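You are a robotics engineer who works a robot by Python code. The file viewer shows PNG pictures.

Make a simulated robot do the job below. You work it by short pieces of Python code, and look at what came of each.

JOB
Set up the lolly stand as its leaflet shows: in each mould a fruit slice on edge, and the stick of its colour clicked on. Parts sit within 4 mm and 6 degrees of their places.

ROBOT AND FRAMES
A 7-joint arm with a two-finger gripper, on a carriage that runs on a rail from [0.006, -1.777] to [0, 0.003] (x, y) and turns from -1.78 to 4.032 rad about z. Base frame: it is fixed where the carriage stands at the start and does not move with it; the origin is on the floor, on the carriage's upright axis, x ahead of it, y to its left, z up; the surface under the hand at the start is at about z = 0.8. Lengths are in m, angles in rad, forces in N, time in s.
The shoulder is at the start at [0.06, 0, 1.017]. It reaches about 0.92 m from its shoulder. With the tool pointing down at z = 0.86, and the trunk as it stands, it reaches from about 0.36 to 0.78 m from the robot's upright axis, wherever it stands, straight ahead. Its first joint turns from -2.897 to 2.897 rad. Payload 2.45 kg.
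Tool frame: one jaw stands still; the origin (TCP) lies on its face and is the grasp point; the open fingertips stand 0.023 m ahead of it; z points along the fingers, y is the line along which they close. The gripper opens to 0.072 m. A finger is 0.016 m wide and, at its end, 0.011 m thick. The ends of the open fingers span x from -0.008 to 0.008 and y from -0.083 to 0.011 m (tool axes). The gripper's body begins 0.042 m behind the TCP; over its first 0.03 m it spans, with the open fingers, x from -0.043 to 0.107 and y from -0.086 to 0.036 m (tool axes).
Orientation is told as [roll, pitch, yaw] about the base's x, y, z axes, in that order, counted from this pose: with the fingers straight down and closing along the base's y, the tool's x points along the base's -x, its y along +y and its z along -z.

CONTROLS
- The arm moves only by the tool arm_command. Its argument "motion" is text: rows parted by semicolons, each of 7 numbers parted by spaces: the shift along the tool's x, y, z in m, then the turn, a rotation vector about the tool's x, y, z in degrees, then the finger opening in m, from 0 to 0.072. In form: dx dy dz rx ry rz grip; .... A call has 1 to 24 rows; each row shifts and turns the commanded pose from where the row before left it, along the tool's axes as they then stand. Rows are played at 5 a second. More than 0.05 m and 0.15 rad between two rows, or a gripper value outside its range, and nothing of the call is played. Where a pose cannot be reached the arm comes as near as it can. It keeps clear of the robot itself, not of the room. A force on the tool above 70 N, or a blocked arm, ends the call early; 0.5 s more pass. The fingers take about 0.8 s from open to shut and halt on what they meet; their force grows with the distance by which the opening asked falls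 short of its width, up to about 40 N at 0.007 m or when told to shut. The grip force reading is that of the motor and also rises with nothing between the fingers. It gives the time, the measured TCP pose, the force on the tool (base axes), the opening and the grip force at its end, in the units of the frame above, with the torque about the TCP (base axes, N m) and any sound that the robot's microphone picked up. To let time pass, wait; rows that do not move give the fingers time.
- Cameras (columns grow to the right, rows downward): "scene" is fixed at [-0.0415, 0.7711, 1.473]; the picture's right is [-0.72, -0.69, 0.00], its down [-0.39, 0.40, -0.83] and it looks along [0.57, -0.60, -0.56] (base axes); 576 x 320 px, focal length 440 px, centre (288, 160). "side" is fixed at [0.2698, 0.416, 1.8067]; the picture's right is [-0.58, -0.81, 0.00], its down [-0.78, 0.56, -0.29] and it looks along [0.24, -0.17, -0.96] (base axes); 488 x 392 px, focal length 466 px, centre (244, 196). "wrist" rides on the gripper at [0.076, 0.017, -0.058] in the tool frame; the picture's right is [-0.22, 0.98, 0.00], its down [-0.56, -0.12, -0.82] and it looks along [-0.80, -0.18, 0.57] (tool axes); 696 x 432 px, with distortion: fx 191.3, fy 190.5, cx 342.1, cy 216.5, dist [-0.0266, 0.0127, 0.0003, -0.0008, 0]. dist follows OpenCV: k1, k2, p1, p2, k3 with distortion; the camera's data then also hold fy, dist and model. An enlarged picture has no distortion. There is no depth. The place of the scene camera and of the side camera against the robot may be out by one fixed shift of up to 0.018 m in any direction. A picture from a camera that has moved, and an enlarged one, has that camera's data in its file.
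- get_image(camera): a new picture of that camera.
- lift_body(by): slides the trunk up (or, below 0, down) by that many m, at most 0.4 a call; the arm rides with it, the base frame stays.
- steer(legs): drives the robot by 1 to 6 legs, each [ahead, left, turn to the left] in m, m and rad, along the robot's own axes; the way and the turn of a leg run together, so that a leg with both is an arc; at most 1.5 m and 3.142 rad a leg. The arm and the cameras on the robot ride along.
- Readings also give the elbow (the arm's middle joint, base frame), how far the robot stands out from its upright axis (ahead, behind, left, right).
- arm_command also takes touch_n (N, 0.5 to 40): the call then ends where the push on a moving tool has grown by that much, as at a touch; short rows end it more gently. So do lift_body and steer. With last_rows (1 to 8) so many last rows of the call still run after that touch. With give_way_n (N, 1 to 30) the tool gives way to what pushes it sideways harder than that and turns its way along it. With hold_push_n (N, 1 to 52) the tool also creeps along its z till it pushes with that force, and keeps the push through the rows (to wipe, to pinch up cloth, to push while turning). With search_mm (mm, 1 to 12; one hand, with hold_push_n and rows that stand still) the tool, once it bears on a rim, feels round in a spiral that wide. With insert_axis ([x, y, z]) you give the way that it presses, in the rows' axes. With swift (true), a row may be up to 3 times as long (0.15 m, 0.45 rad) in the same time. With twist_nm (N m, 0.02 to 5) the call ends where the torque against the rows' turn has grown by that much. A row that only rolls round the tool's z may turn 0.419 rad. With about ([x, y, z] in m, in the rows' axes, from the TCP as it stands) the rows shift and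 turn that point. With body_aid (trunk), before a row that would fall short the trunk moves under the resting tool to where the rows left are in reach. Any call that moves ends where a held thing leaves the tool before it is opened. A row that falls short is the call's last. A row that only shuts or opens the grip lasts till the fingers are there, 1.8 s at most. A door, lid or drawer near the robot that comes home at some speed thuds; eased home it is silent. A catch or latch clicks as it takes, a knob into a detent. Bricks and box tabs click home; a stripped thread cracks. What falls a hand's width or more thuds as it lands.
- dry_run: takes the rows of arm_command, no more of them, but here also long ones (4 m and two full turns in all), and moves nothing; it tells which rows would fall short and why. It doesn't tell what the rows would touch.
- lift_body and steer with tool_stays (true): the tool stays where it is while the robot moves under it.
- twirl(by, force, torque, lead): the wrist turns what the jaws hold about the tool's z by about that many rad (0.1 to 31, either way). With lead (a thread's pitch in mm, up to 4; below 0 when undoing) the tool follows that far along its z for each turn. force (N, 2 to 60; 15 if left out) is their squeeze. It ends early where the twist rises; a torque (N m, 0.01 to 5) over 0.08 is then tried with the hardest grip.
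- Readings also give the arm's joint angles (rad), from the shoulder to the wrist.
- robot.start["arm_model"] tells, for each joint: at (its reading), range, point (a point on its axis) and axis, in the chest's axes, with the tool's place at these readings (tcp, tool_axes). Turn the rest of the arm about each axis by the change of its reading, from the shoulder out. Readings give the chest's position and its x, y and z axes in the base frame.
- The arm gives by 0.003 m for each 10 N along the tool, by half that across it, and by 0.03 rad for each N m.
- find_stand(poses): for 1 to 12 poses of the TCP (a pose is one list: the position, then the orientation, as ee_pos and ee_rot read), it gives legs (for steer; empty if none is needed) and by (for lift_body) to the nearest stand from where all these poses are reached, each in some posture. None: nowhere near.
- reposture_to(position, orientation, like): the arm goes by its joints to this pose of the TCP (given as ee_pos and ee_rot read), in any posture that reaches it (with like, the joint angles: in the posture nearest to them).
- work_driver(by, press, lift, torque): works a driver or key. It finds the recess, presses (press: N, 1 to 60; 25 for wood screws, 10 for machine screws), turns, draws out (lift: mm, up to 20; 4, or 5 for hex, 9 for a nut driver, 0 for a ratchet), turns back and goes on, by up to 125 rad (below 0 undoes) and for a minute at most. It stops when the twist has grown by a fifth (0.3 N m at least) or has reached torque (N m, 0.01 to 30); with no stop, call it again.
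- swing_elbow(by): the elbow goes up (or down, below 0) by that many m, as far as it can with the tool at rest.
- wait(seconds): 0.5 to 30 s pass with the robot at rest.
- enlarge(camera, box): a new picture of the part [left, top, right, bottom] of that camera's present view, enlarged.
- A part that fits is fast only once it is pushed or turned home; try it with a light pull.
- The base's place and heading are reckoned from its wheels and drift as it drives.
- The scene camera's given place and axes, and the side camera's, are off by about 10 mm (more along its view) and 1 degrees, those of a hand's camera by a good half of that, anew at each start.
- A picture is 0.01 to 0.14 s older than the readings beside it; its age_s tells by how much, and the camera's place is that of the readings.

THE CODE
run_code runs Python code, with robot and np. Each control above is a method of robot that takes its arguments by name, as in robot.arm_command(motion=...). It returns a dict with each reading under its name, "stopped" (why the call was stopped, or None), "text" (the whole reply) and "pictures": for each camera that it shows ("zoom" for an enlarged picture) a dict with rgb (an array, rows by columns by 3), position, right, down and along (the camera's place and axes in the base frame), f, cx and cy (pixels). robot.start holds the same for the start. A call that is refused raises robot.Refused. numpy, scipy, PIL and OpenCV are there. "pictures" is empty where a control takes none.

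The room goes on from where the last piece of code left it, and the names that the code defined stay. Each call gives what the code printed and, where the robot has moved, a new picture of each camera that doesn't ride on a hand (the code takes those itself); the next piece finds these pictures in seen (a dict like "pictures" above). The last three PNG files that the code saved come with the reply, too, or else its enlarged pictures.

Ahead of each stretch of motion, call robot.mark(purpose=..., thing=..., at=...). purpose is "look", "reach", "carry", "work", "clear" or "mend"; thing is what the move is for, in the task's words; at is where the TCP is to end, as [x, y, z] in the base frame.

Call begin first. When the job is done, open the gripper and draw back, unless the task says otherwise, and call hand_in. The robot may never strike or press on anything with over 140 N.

Request:
begin()

```text
The code runs in /workdir/runs/start0.
time_s: 0.0
ee_pos: [0.4569, 0.1275, 1.1343]
ee_rot: [0.001, 0.0, 0.0]
contact_force: [-0.4, 0.2, -0.4]
wrist_torque: [0.02, 0.0, 0.0]
width: 0.0723
finger_force: 0.0
joint angles: [0.248, 0.201, 0.66, 1.819, -0.525, 1.379, 0.063]
elbow: [0.1744, -0.0066, 1.4097]
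trunk travel left (down, up): [-0.5, 0.09]
robot x, y, heading: [-0.0033, 0.0003, -0.004]
stands out: [0.507, 0.228, 0.229, 1.988]
chest position: [0.0015, 0.0007, 1.0166]
chest axes: [[1.0, 0.0, 0.0], [0.0, 1.0, 0.0], [0.0, 0.0, 1.0]]
at 0 s; pictures: scene, side
```

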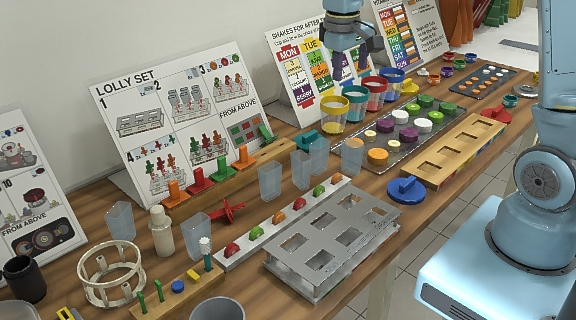

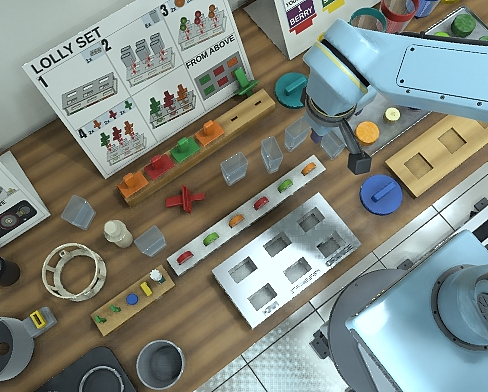

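```python
from PIL import Image
import cv2, os
print(robot.start.keys())
print(robot.start['arm_model'])
def save(p, name):
    Image.fromarray(np.array(p['rgb']).astype(np.uint8)).save(name)
z1 = robot.enlarge(camera='scene', box=[85,35,285,215])
print(z1['text'])
print({k:v for k,v in z1['pictures']['zoom'].items() if k!='rgb'}, z1['pictures']['zoom']['rgb'].shape)
save(z1['pictures']['zoom'],'a.png')
z2 = robot.enlarge(camera='side', box=[20,0,260,180])
save(z2['pictures']['zoom'],'b.png')
w=robot.get_image(camera='wrist')
print(w['text'])
save(w['pictures']['wrist'],'c.png')
print({k:v for k,v in w['pictures']['wrist'].items() if k!='rgb'})
```

```text
dict_keys(['stopped', 'text', 'time_s', 'ee_pos', 'ee_rot', 'contact_force', 'wrist_torque', 'width', 'finger_force', 'joint angles', 'elbow', 'trunk travel left (down, up)', 'robot x, y, heading', 'stands out', 'chest position', 'chest axes', 'pictures', 'arm_model'])
{'at': [0.24836, 0.20124, 0.65939, 1.81776, -0.525, 1.37916, 0.06336], 'range': [[-2.86234, 2.86234], [-1.46608, 2.05949], [-2.56563, 2.56563], [0.03491, 2.56563], [-2.86234, 2.86234], [-2.86234, 2.86234], [-3.00197, 3.00197]], 'point': [[0.06, 0.0, -0.1684], [0.06, 0.0, 0.0], [0.0836, -0.006, 0.1193], [0.1732, -0.0045, 0.3916], [0.2745, 0.0393, 0.3858], [0.4567, 0.1282, 0.2992], [0.4567, 0.1282, 0.2292]], 'axis': [[0.0, 0.0, -1.0], [0.2458, 0.9693, 0.0], [0.1938, -0.0491, 0.9798], [-0.3877, 0.9136, 0.1225], [0.8264, 0.4033, -0.3928], [-0.0543, 0.8641, -0.5003], [0.0002, -0.0001, -1.0]], 'slides': [False, False, False, False, False, False, False], 'tcp': [0.4567, 0.1282, 0.1176], 'tool_axes': [[-1.0, 0.0005, -0.0002], [0.0005, 1.0, -0.0001], [0.0002, -0.0001, -1.0]]}
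1.78 times; it has an f, cx and cy of its own
{'position': array([-0.0415,  0.7711,  1.473 ]), 'right': array([-0.7235, -0.6903,  0.    ]), 'down': array([-0.3854,  0.4039, -0.8296]), 'along': array([ 0.5727, -0.6002, -0.5583]), 'f': 781.5, 'cx': 471.1, 'cy': 222.2, 'age_s': 0.07} (320, 576, 3)
taken
{'position': array([0.3825, 0.1439, 1.1917]), 'right': array([ 2.204e-01,  9.754e-01, -6.000e-04]), 'down': array([ 0.5602, -0.1261,  0.8187]), 'along': array([ 0.7985, -0.1807, -0.5742]), 'f': 191.3, 'cx': 342.1, 'cy': 216.5, 'fy': 190.5, 'dist': array([-0.0266,  0.0127,  0.0003, -0.0008,  0.    ]), 'model': 'radial', 'age_s': 0.042}
at 0 s; pictures: a.png, b.png, c.png
```

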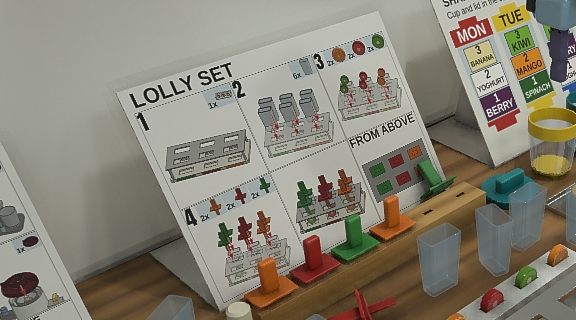

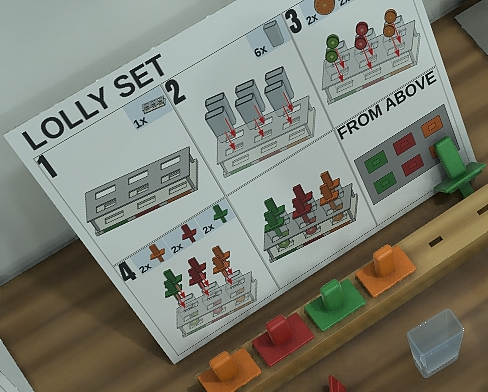

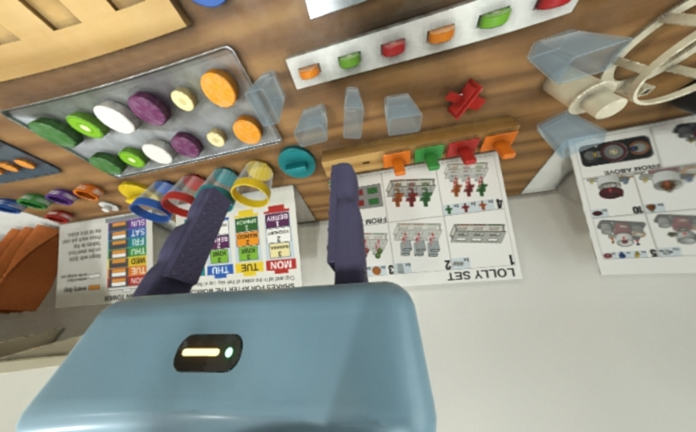

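```python
def zoom(cam, box, name, up=2):
    z = robot.enlarge(camera=cam, box=box)
    p = z['pictures']['zoom']
    im = np.array(p['rgb']).astype(np.uint8)
    if up!=1: im = cv2.resize(im,None,fx=up,fy=up,interpolation=cv2.INTER_CUBIC)
    Image.fromarray(im).save(name)
    print(name, z['text'], p['f'],p['cx'],p['cy'],p['rgb'].shape)
    return p
zoom('side',[175,25,265,105],'a.png')
zoom('side',[110,0,220,90],'b.png')
zoom('side',[60,70,210,185],'c.png')
```

```text
a.png 4.90 times; it has an f, cx and cy of its own 2285.6 361.6 837.9 (392, 488, 3)
b.png 4.36 times; it has an f, cx and cy of its own 2031.7 588.1 853.7 (392, 488, 3)
c.png 3.25 times; it has an f, cx and cy of its own 1517.5 598.6 418.9 (392, 488, 3)
at 0 s; pictures: a.png, b.png, c.png
```

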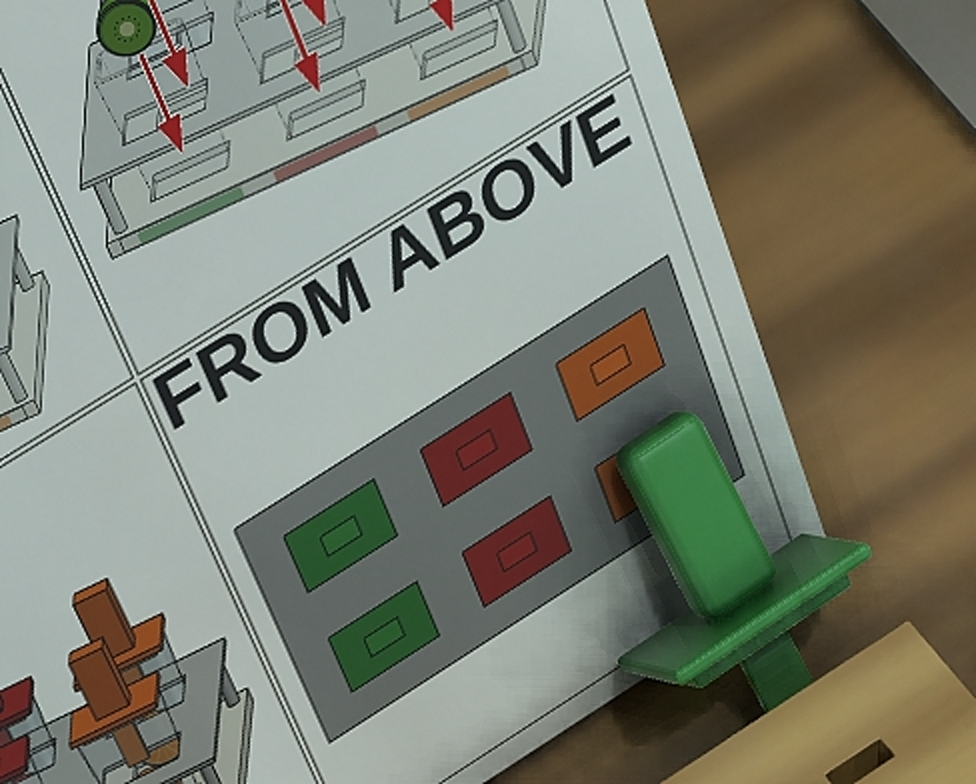

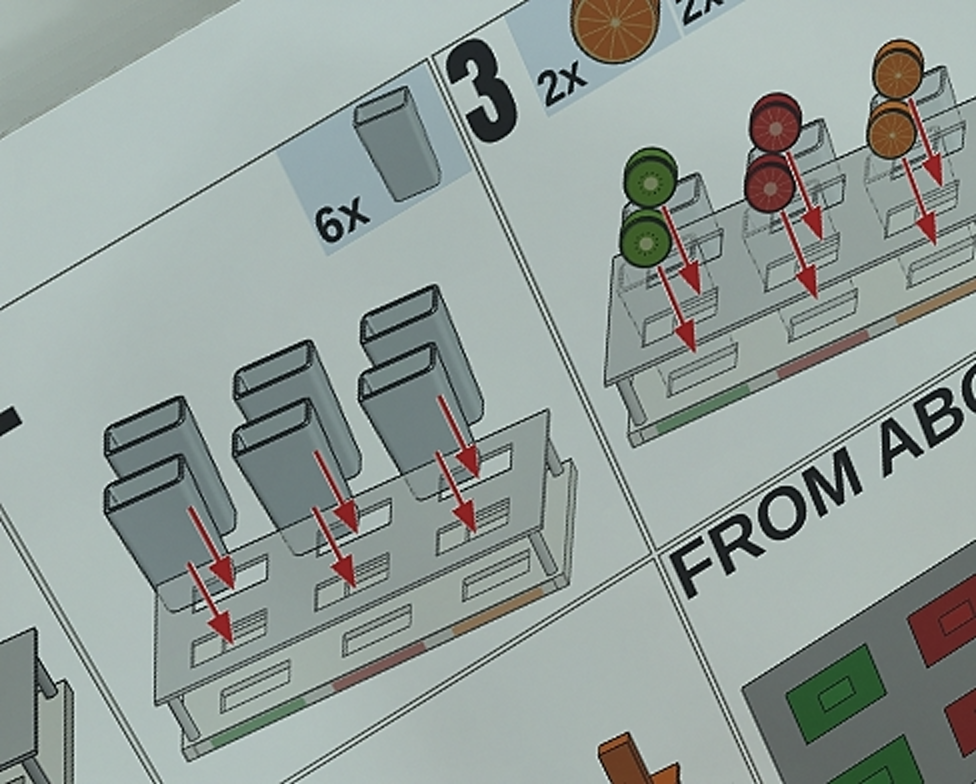

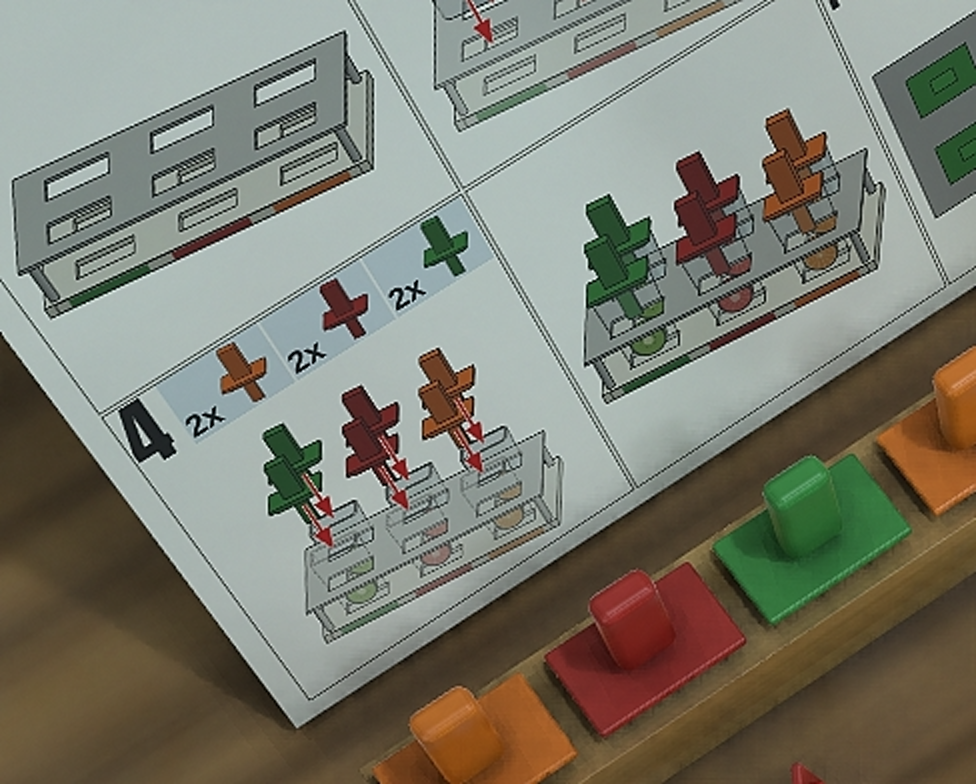

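```python
zoom('side',[200,180,370,335],'a.png')
zoom('side',[200,100,360,230],'b.png')
zoom('side',[50,140,230,290],'c.png')
```

```text
a.png 2.53 times; it has an f, cx and cy of its own 1179.7 140.3 40.5 (392, 488, 3)
b.png 3.02 times; it has an f, cx and cy of its own 1406.5 135.4 289.5 (392, 488, 3)
c.png 2.61 times; it has an f, cx and cy of its own 1219.0 515.8 146.3 (392, 488, 3)
at 0 s; pictures: a.png, b.png, c.png
```

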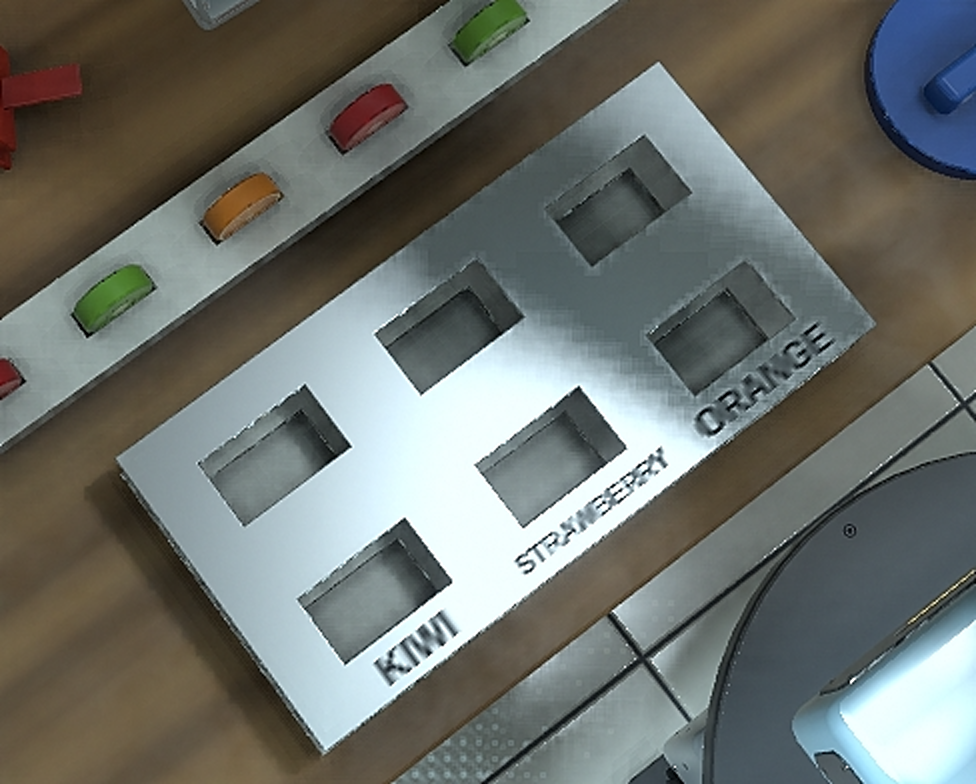

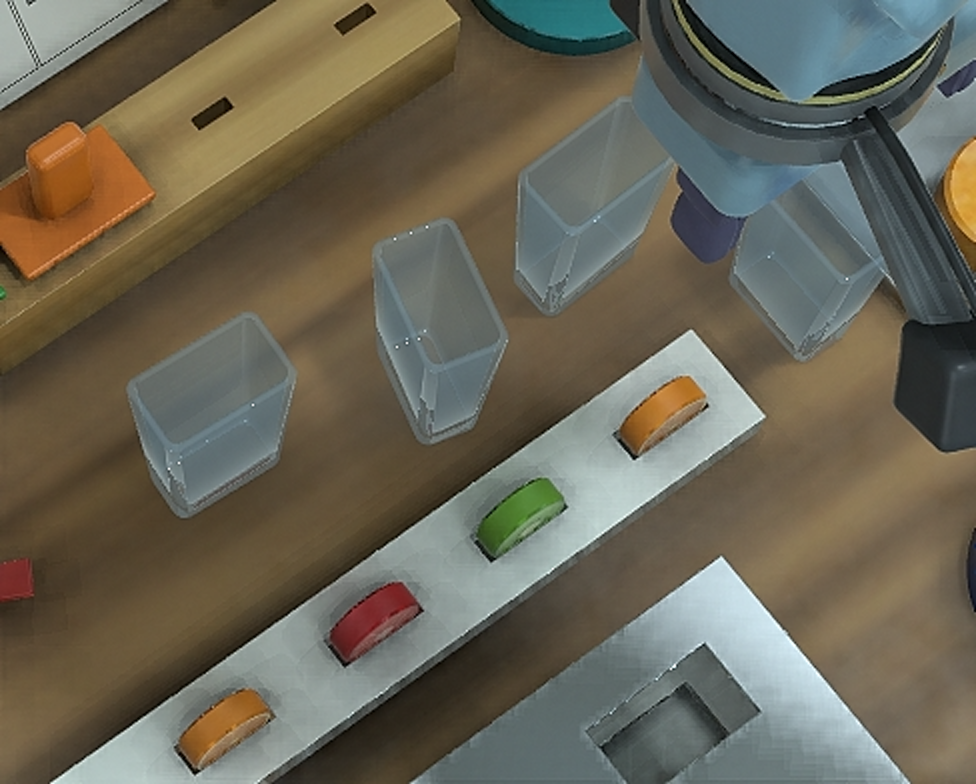

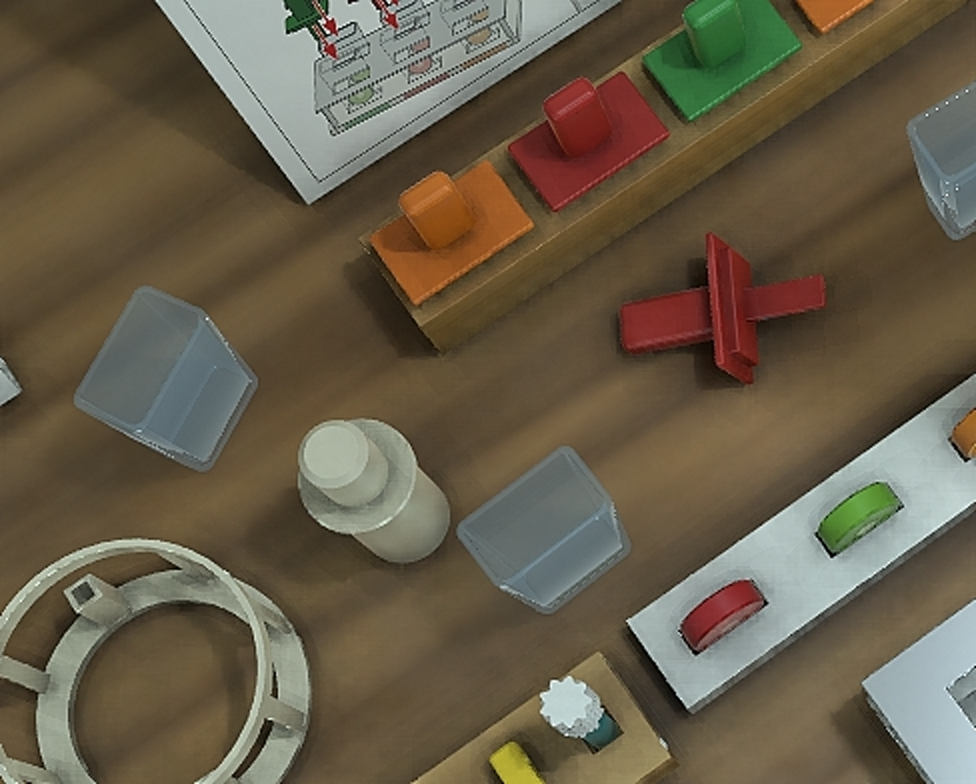

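```python
zoom('scene',[235,110,331,164],'a.png')
zoom('scene',[185,180,281,234],'b.png')
zoom('side',[205,50,287,116],'c.png')
```

```text
a.png 5.93 times; it has an f, cx and cy of its own 2605.0 317.6 296.3 (320, 576, 3)
b.png 5.93 times; it has an f, cx and cy of its own 2605.0 613.9 -118.5 (320, 576, 3)
c.png 5.94 times; it has an f, cx and cy of its own 2770.5 232.1 867.2 (392, 488, 3)
at 0 s; pictures: a.png, b.png, c.png
```

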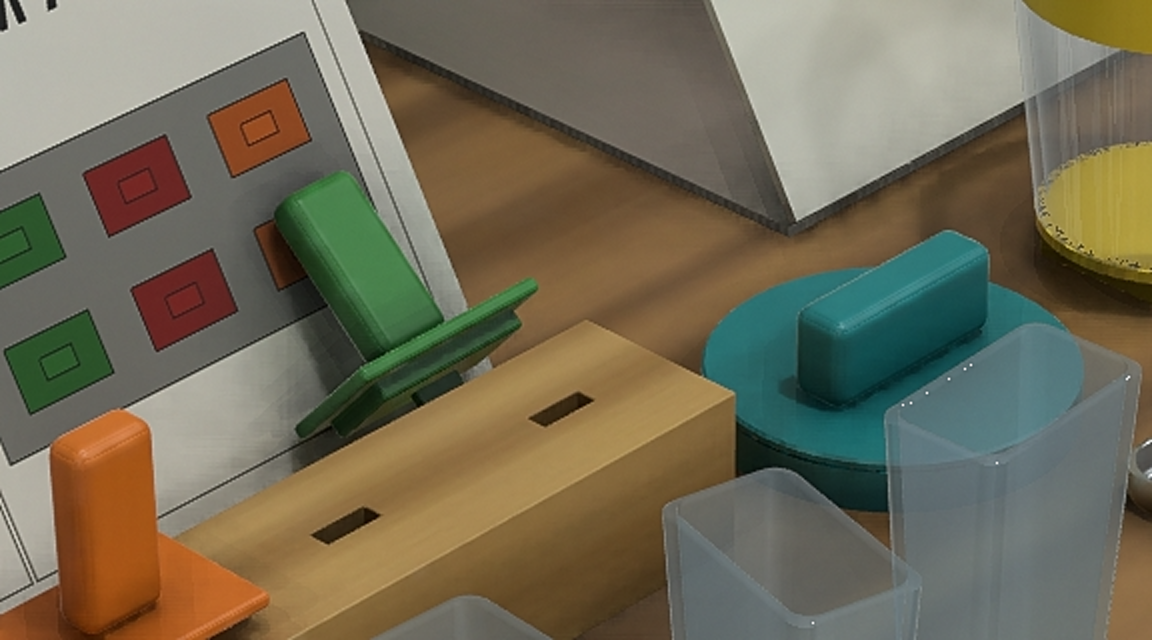

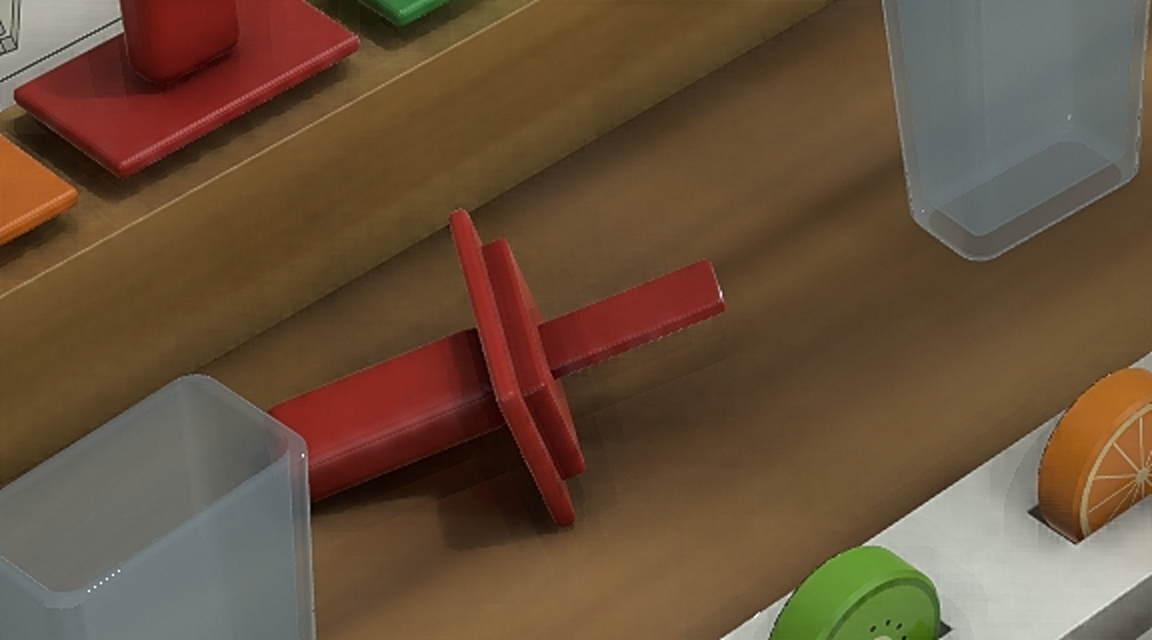

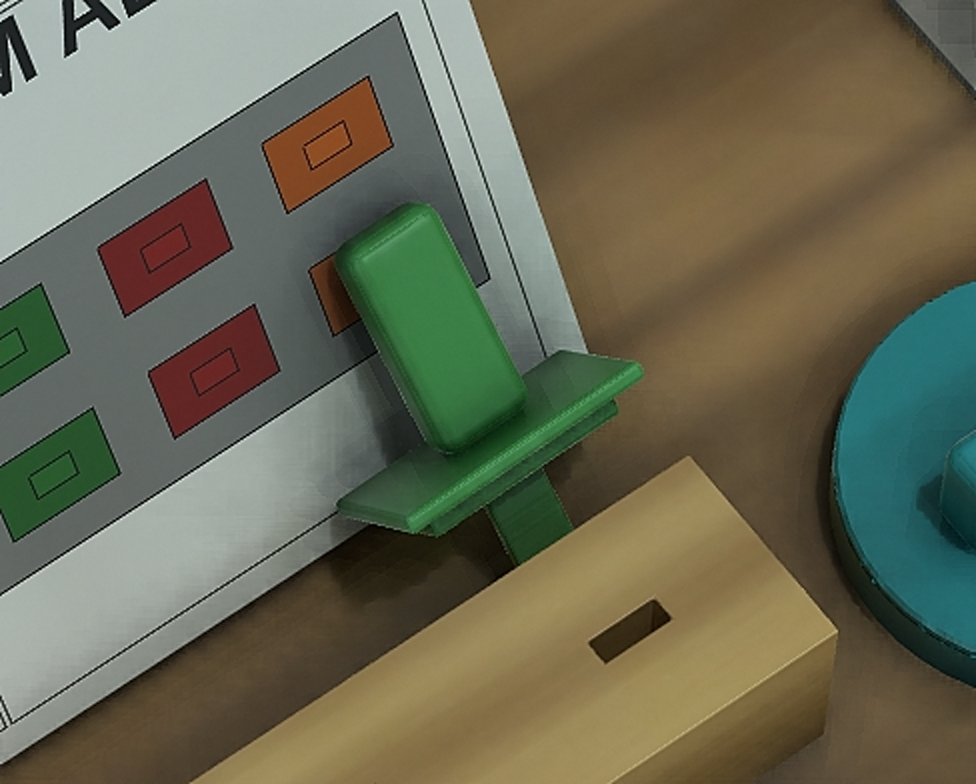

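```python
zoom('scene',[240,170,420,310],'a.png')
zoom('scene',[240,125,380,210],'b.png')
zoom('scene',[90,165,260,280],'c.png')
```

```text
a.png 2.29 times; it has an f, cx and cy of its own 1004.8 192.0 -22.9 (320, 576, 3)
b.png 3.76 times; it has an f, cx and cy of its own 1655.0 205.2 131.8 (320, 576, 3)
c.png 2.78 times; it has an f, cx and cy of its own 1223.2 602.4 -13.9 (320, 576, 3)
at 0 s; pictures: a.png, b.png, c.png
```

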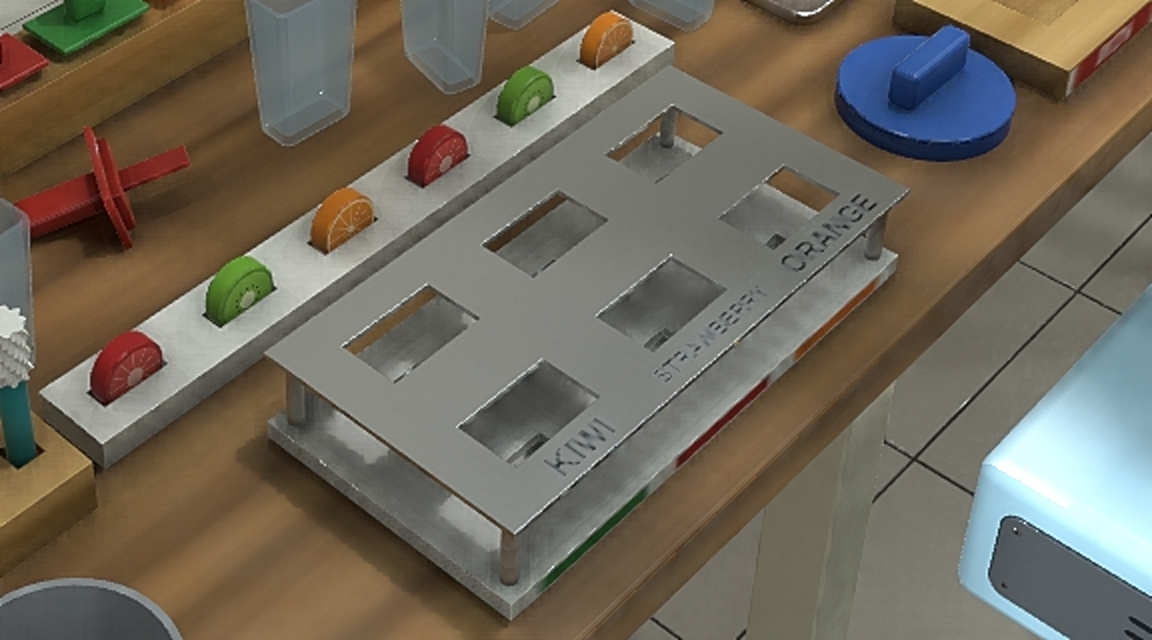

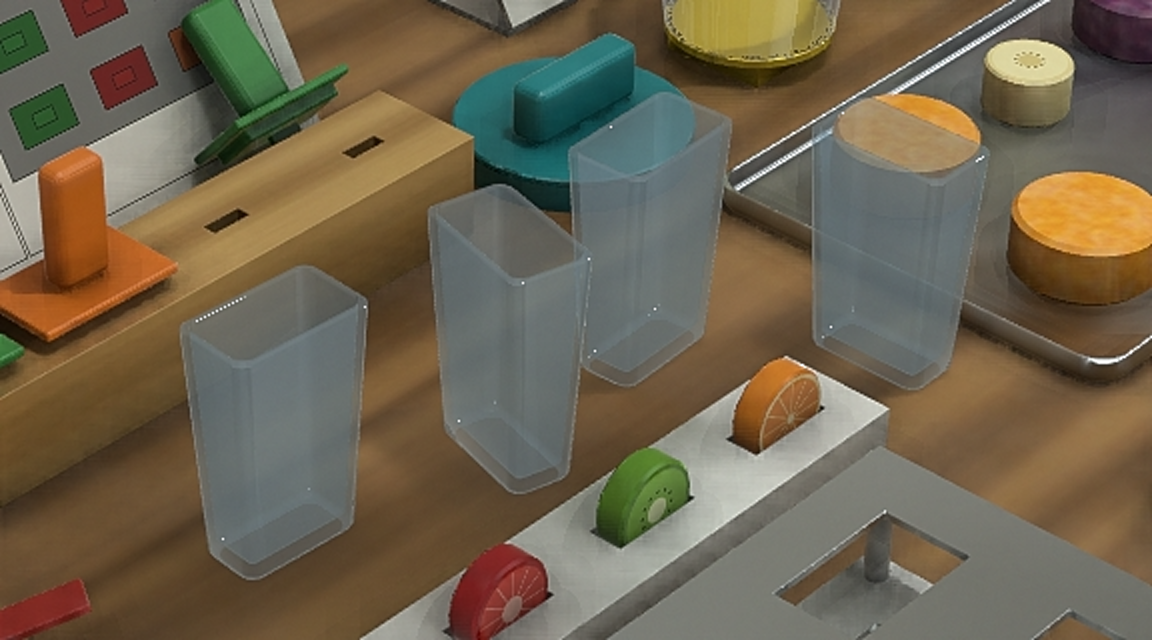

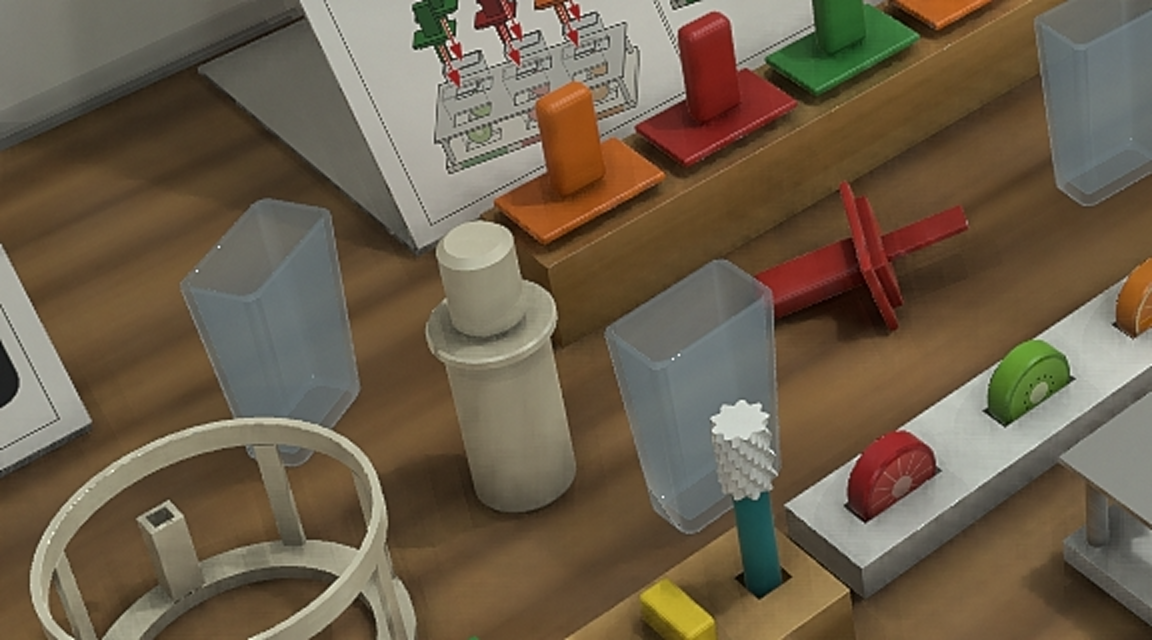

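```python
from scipy.spatial.transform import Rotation as Rot
from scipy.optimize import least_squares
np.set_printoptions(precision=4, suppress=True, linewidth=160)
P0 = robot.start['pictures']
def camR(p): 
    M=np.array([p['right'],p['down'],p['along']]).T
    u,s,vt=np.linalg.svd(M); return u@vt
CAM={c:(np.array(P0[c]['position']),camR(P0[c])) for c in ['scene','side']}
def nrm(uv,f,cx,cy,up=2): return np.array([(uv[0]/up-cx)/f,(uv[1]/up-cy)/f])
def ray(c,n):
    o,R=CAM[c]; d=R@np.array([n[0],n[1],1.]); return o,d/np.linalg.norm(d)
def tri(rays):
    A=np.zeros((3,3));b=np.zeros(3)
    for o,d in rays:
        M=np.eye(3)-np.outer(d,d);A+=M;b+=M@o
    x=np.linalg.solve(A,b)
    return x,[np.linalg.norm(np.cross(x-o,d)) for o,d in rays]
sA=(1179.7,140.3,40.5); cA=(1004.8,192.0,-22.9)
side_pts=dict(FL=(117,459),FR=(659,62),NR=(876,323),NL=(324,751),Kf0=(198,463),Kf1=(305,385),Kf2=(351,446),Kf3=(245,525),Kn0=(298,599),Kn1=(405,518),Kn2=(453,582),Kn3=(346,664),Of0=(545,209),Of1=(645,135),Of2=(693,192),Of3=(592,267))
scene_pts=dict(FL=(264,355),FR=(671,67),NR=(910,190),NL=(517,533),Kf0=(342,347),Kf1=(428,284),Kf2=(480,318),Kf3=(394,382),Kn0=(457,427),Kn1=(541,359),Kn2=(599,396),Kn3=(514,465),Of0=(606,153),Of1=(674,104),Of2=(724,132),Of3=(657,183))
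for k in side_pts:
    x,e=tri([ray('side',nrm(side_pts[k],*sA)),ray('scene',nrm(scene_pts[k],*cA))]); print(k,x,np.round(e,4))
sB=(1406.5,135.4,289.5); cB=(1655.0,205.2,131.8)
for k,a,b in [('m1 rim',(128,385),(181,325)),('m1 rim',(248,312),(303,264)),('m1 rim',(296,372),(368,299)),('m1 rim',(176,452),(243,368)),('m1 bot',(183,518),(252,580)),('holder corner',(460,17),(473,137)),('tray corner',(692,330),(787,356)),('tray corner',(766,416),(888,408))]:
    x,e=tri([ray('side',nrm(a,*sB)),ray('scene',nrm(b,*cB))]); print(k,x,np.round(e,4))
z=robot.enlarge(camera='wrist',box=[250,0,590,200]); p=z['pictures']['zoom']; print(z['text'],{k:v for k,v in p.items() if k!='rgb'})
Image.fromarray(cv2.resize(np.array(p['rgb']),None,fx=2,fy=2,interpolation=cv2.INTER_CUBIC)).save('a.png')
```

```text
FL [0.4047 0.387  0.8835] [0.009 0.009]
FR [0.4083 0.1116 0.8766] [0.0109 0.0109]
NR [0.273  0.1102 0.8765] [0.0091 0.0091]
NL [0.2693 0.3867 0.8864] [0.0082 0.0082]
Kf0 [0.3848 0.3623 0.8838] [0.0091 0.0091]
Kf1 [0.3852 0.3104 0.883 ] [0.0093 0.0093]
Kf2 [0.3556 0.3102 0.8828] [0.0089 0.0089]
Kf3 [0.3551 0.3618 0.8845] [0.0084 0.0084]
Kn0 [0.3207 0.3619 0.8844] [0.008 0.008]
Kn1 [0.3215 0.3102 0.8828] [0.008 0.008]
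Kn2 [0.2913 0.31   0.8832] [0.0077 0.0077]
Kn3 [0.2909 0.3617 0.8857] [0.0073 0.0073]
Of0 [0.3862 0.1896 0.8815] [0.0101 0.0101]
Of1 [0.3871 0.1369 0.8795] [0.0103 0.0103]
Of2 [0.3576 0.1361 0.8783] [0.0096 0.0096]
Of3 [0.3567 0.1889 0.8803] [0.0095 0.0095]
m1 rim [0.5665 0.2487 0.9159] [0.0118 0.0118]
m1 rim [0.5649 0.2    0.9144] [0.012 0.012]
m1 rim [0.5377 0.1995 0.9141] [0.0118 0.0118]
m1 rim [0.5383 0.2495 0.9146] [0.0111 0.0111]
m1 bot [0.541  0.2472 0.8327] [0.0116 0.0116]
holder corner [0.6299 0.0554 0.8671] [0.0136 0.0136]
tray corner [0.4881 0.0545 0.8421] [0.012 0.012]
tray corner [0.4466 0.0538 0.8415] [0.0111 0.0111]
2.02 times; it has an f, cx and cy of its own {'position': array([0.3825, 0.1439, 1.1917]), 'right': array([ 0.2204,  0.9754, -0.0006]), 'down': array([ 0.5602, -0.1261,  0.8187]), 'along': array([ 0.7985, -0.1807, -0.5742]), 'f': 387.3, 'cx': 188.3, 'cy': 448.9, 'age_s': 0.042}
at 0 s; pictures: a.png
```

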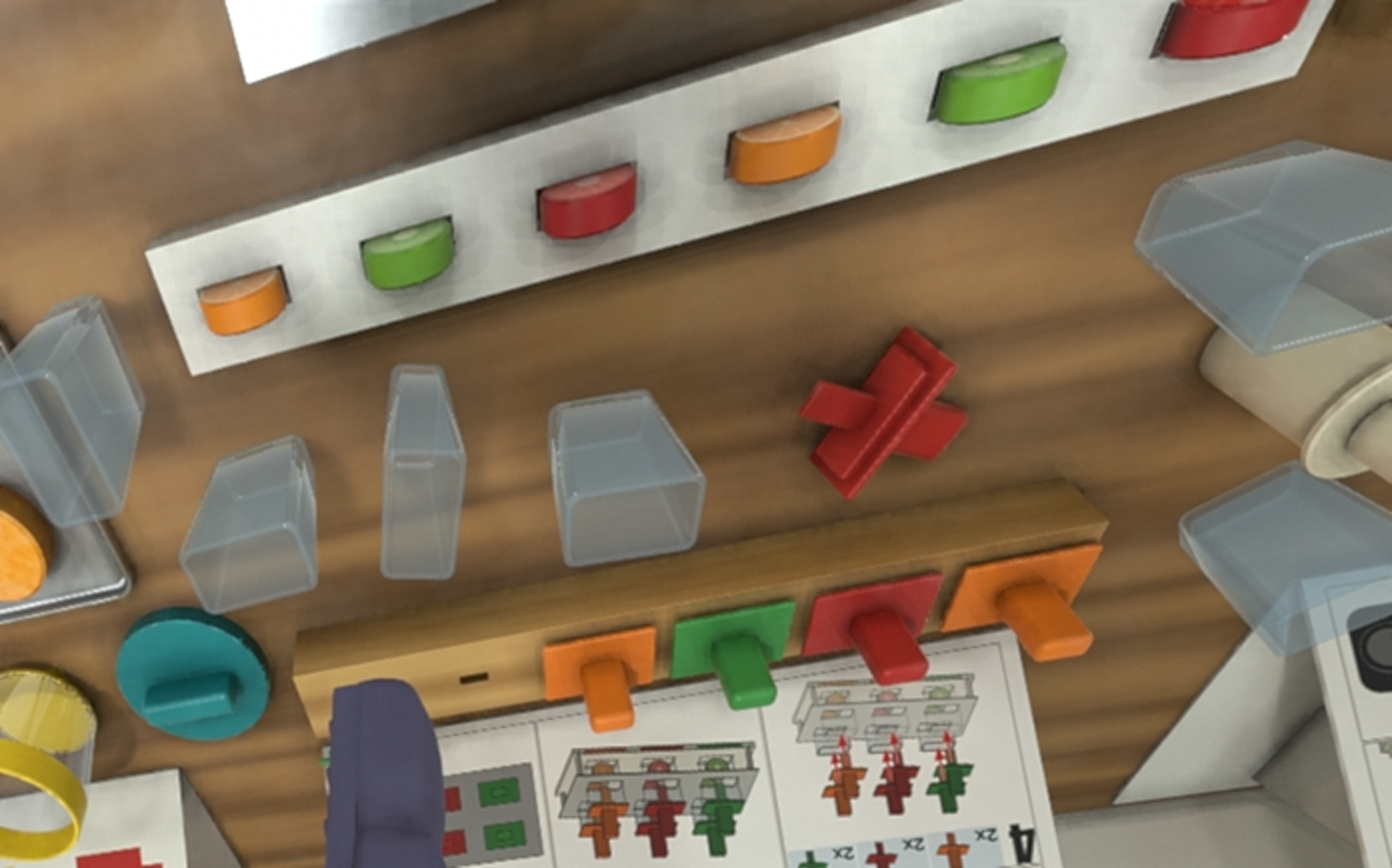

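```python
import pickle, time
class View:
    # a set of undistorted tiles from one camera pose
    def __init__(s,cam): s.cam=cam; s.tiles=[]
VIEWS={}
def grab(name,cam,boxes):
    v=VIEWS.get(name) or View(cam)
    for b in boxes:
        z=robot.enlarge(camera=cam,box=[int(x) for x in b]); p=z['pictures']['zoom']
        v.tiles.append((np.array(p['rgb']).astype(np.uint8),p['f'],p['cx'],p['cy']))
        v.pos=np.array(p['position']); v.R=camR(p)
    VIEWS[name]=v
    return v
def tiles(x0,y0,x1,y1,w,h,ov=4):
    nx=int(np.ceil((x1-x0-ov)/(w-ov))); ny=int(np.ceil((y1-y0-ov)/(h-ov)))
    xs=np.linspace(x0,x1-w,max(nx,1)); ys=np.linspace(y0,y1-h,max(ny,1))
    return [[round(x),round(y),round(x)+w,round(y)+h] for y in ys for x in xs]
def sample(v,nx,ny):
    out=np.zeros(nx.shape+(3,),np.uint8); best=np.full(nx.shape,-1e9)
    for im,f,cx,cy in v.tiles:
        u=nx*f+cx; w=ny*f+cy; H,W=im.shape[:2]
        m=np.minimum(np.minimum(u,W-u),np.minimum(w,H-w))
        sc=np.where(m>0.5,f*10+np.minimum(m,300),-1e10)
        sel=sc>best
        if sel.any():
            r=cv2.remap(im,(u-0.5).astype(np.float32),(w-0.5).astype(np.float32),cv2.INTER_CUBIC,borderMode=cv2.BORDER_REPLICATE)
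            out[sel]=r[sel]; best[sel]=sc[sel]
    return out
t=time.time()
grab('side0','side',tiles(20,0,400,345,98,79))
grab('scene0','scene',tiles(80,30,440,320,115,64))
grab('w0','wrist',tiles(180,0,696,300,174,108,10))
print(time.time()-t,[len(v.tiles) for v in VIEWS.values()])
def crop(v,n0,n1,F):
    # normalised window -> image at focal F
    W=int((n1[0]-n0[0])*F);H=int((n1[1]-n0[1])*F)
    X,Y=np.meshgrid(n0[0]+(np.arange(W)+.5)/F,n0[1]+(np.arange(H)+.5)/F)
    return sample(v,X,Y)
Image.fromarray(crop(VIEWS['side0'],(-0.47,-0.42),(0.33,0.32),1800)).save('a.png')
Image.fromarray(crop(VIEWS['scene0'],(-0.47,-0.29),(0.33,0.36),1800)).save('b.png')
Image.fromarray(crop(VIEWS['w0'],(-0.8,-1.15),(1.8,0.45),600)).save('c.png')
print(robot.get_image(camera='wrist').keys())
```

```text
45.400169134140015 [20, 20, 12]
dict_keys(['stopped', 'text', 'taken', 'pictures'])
at 0 s; pictures: a.png, b.png, c.png
```

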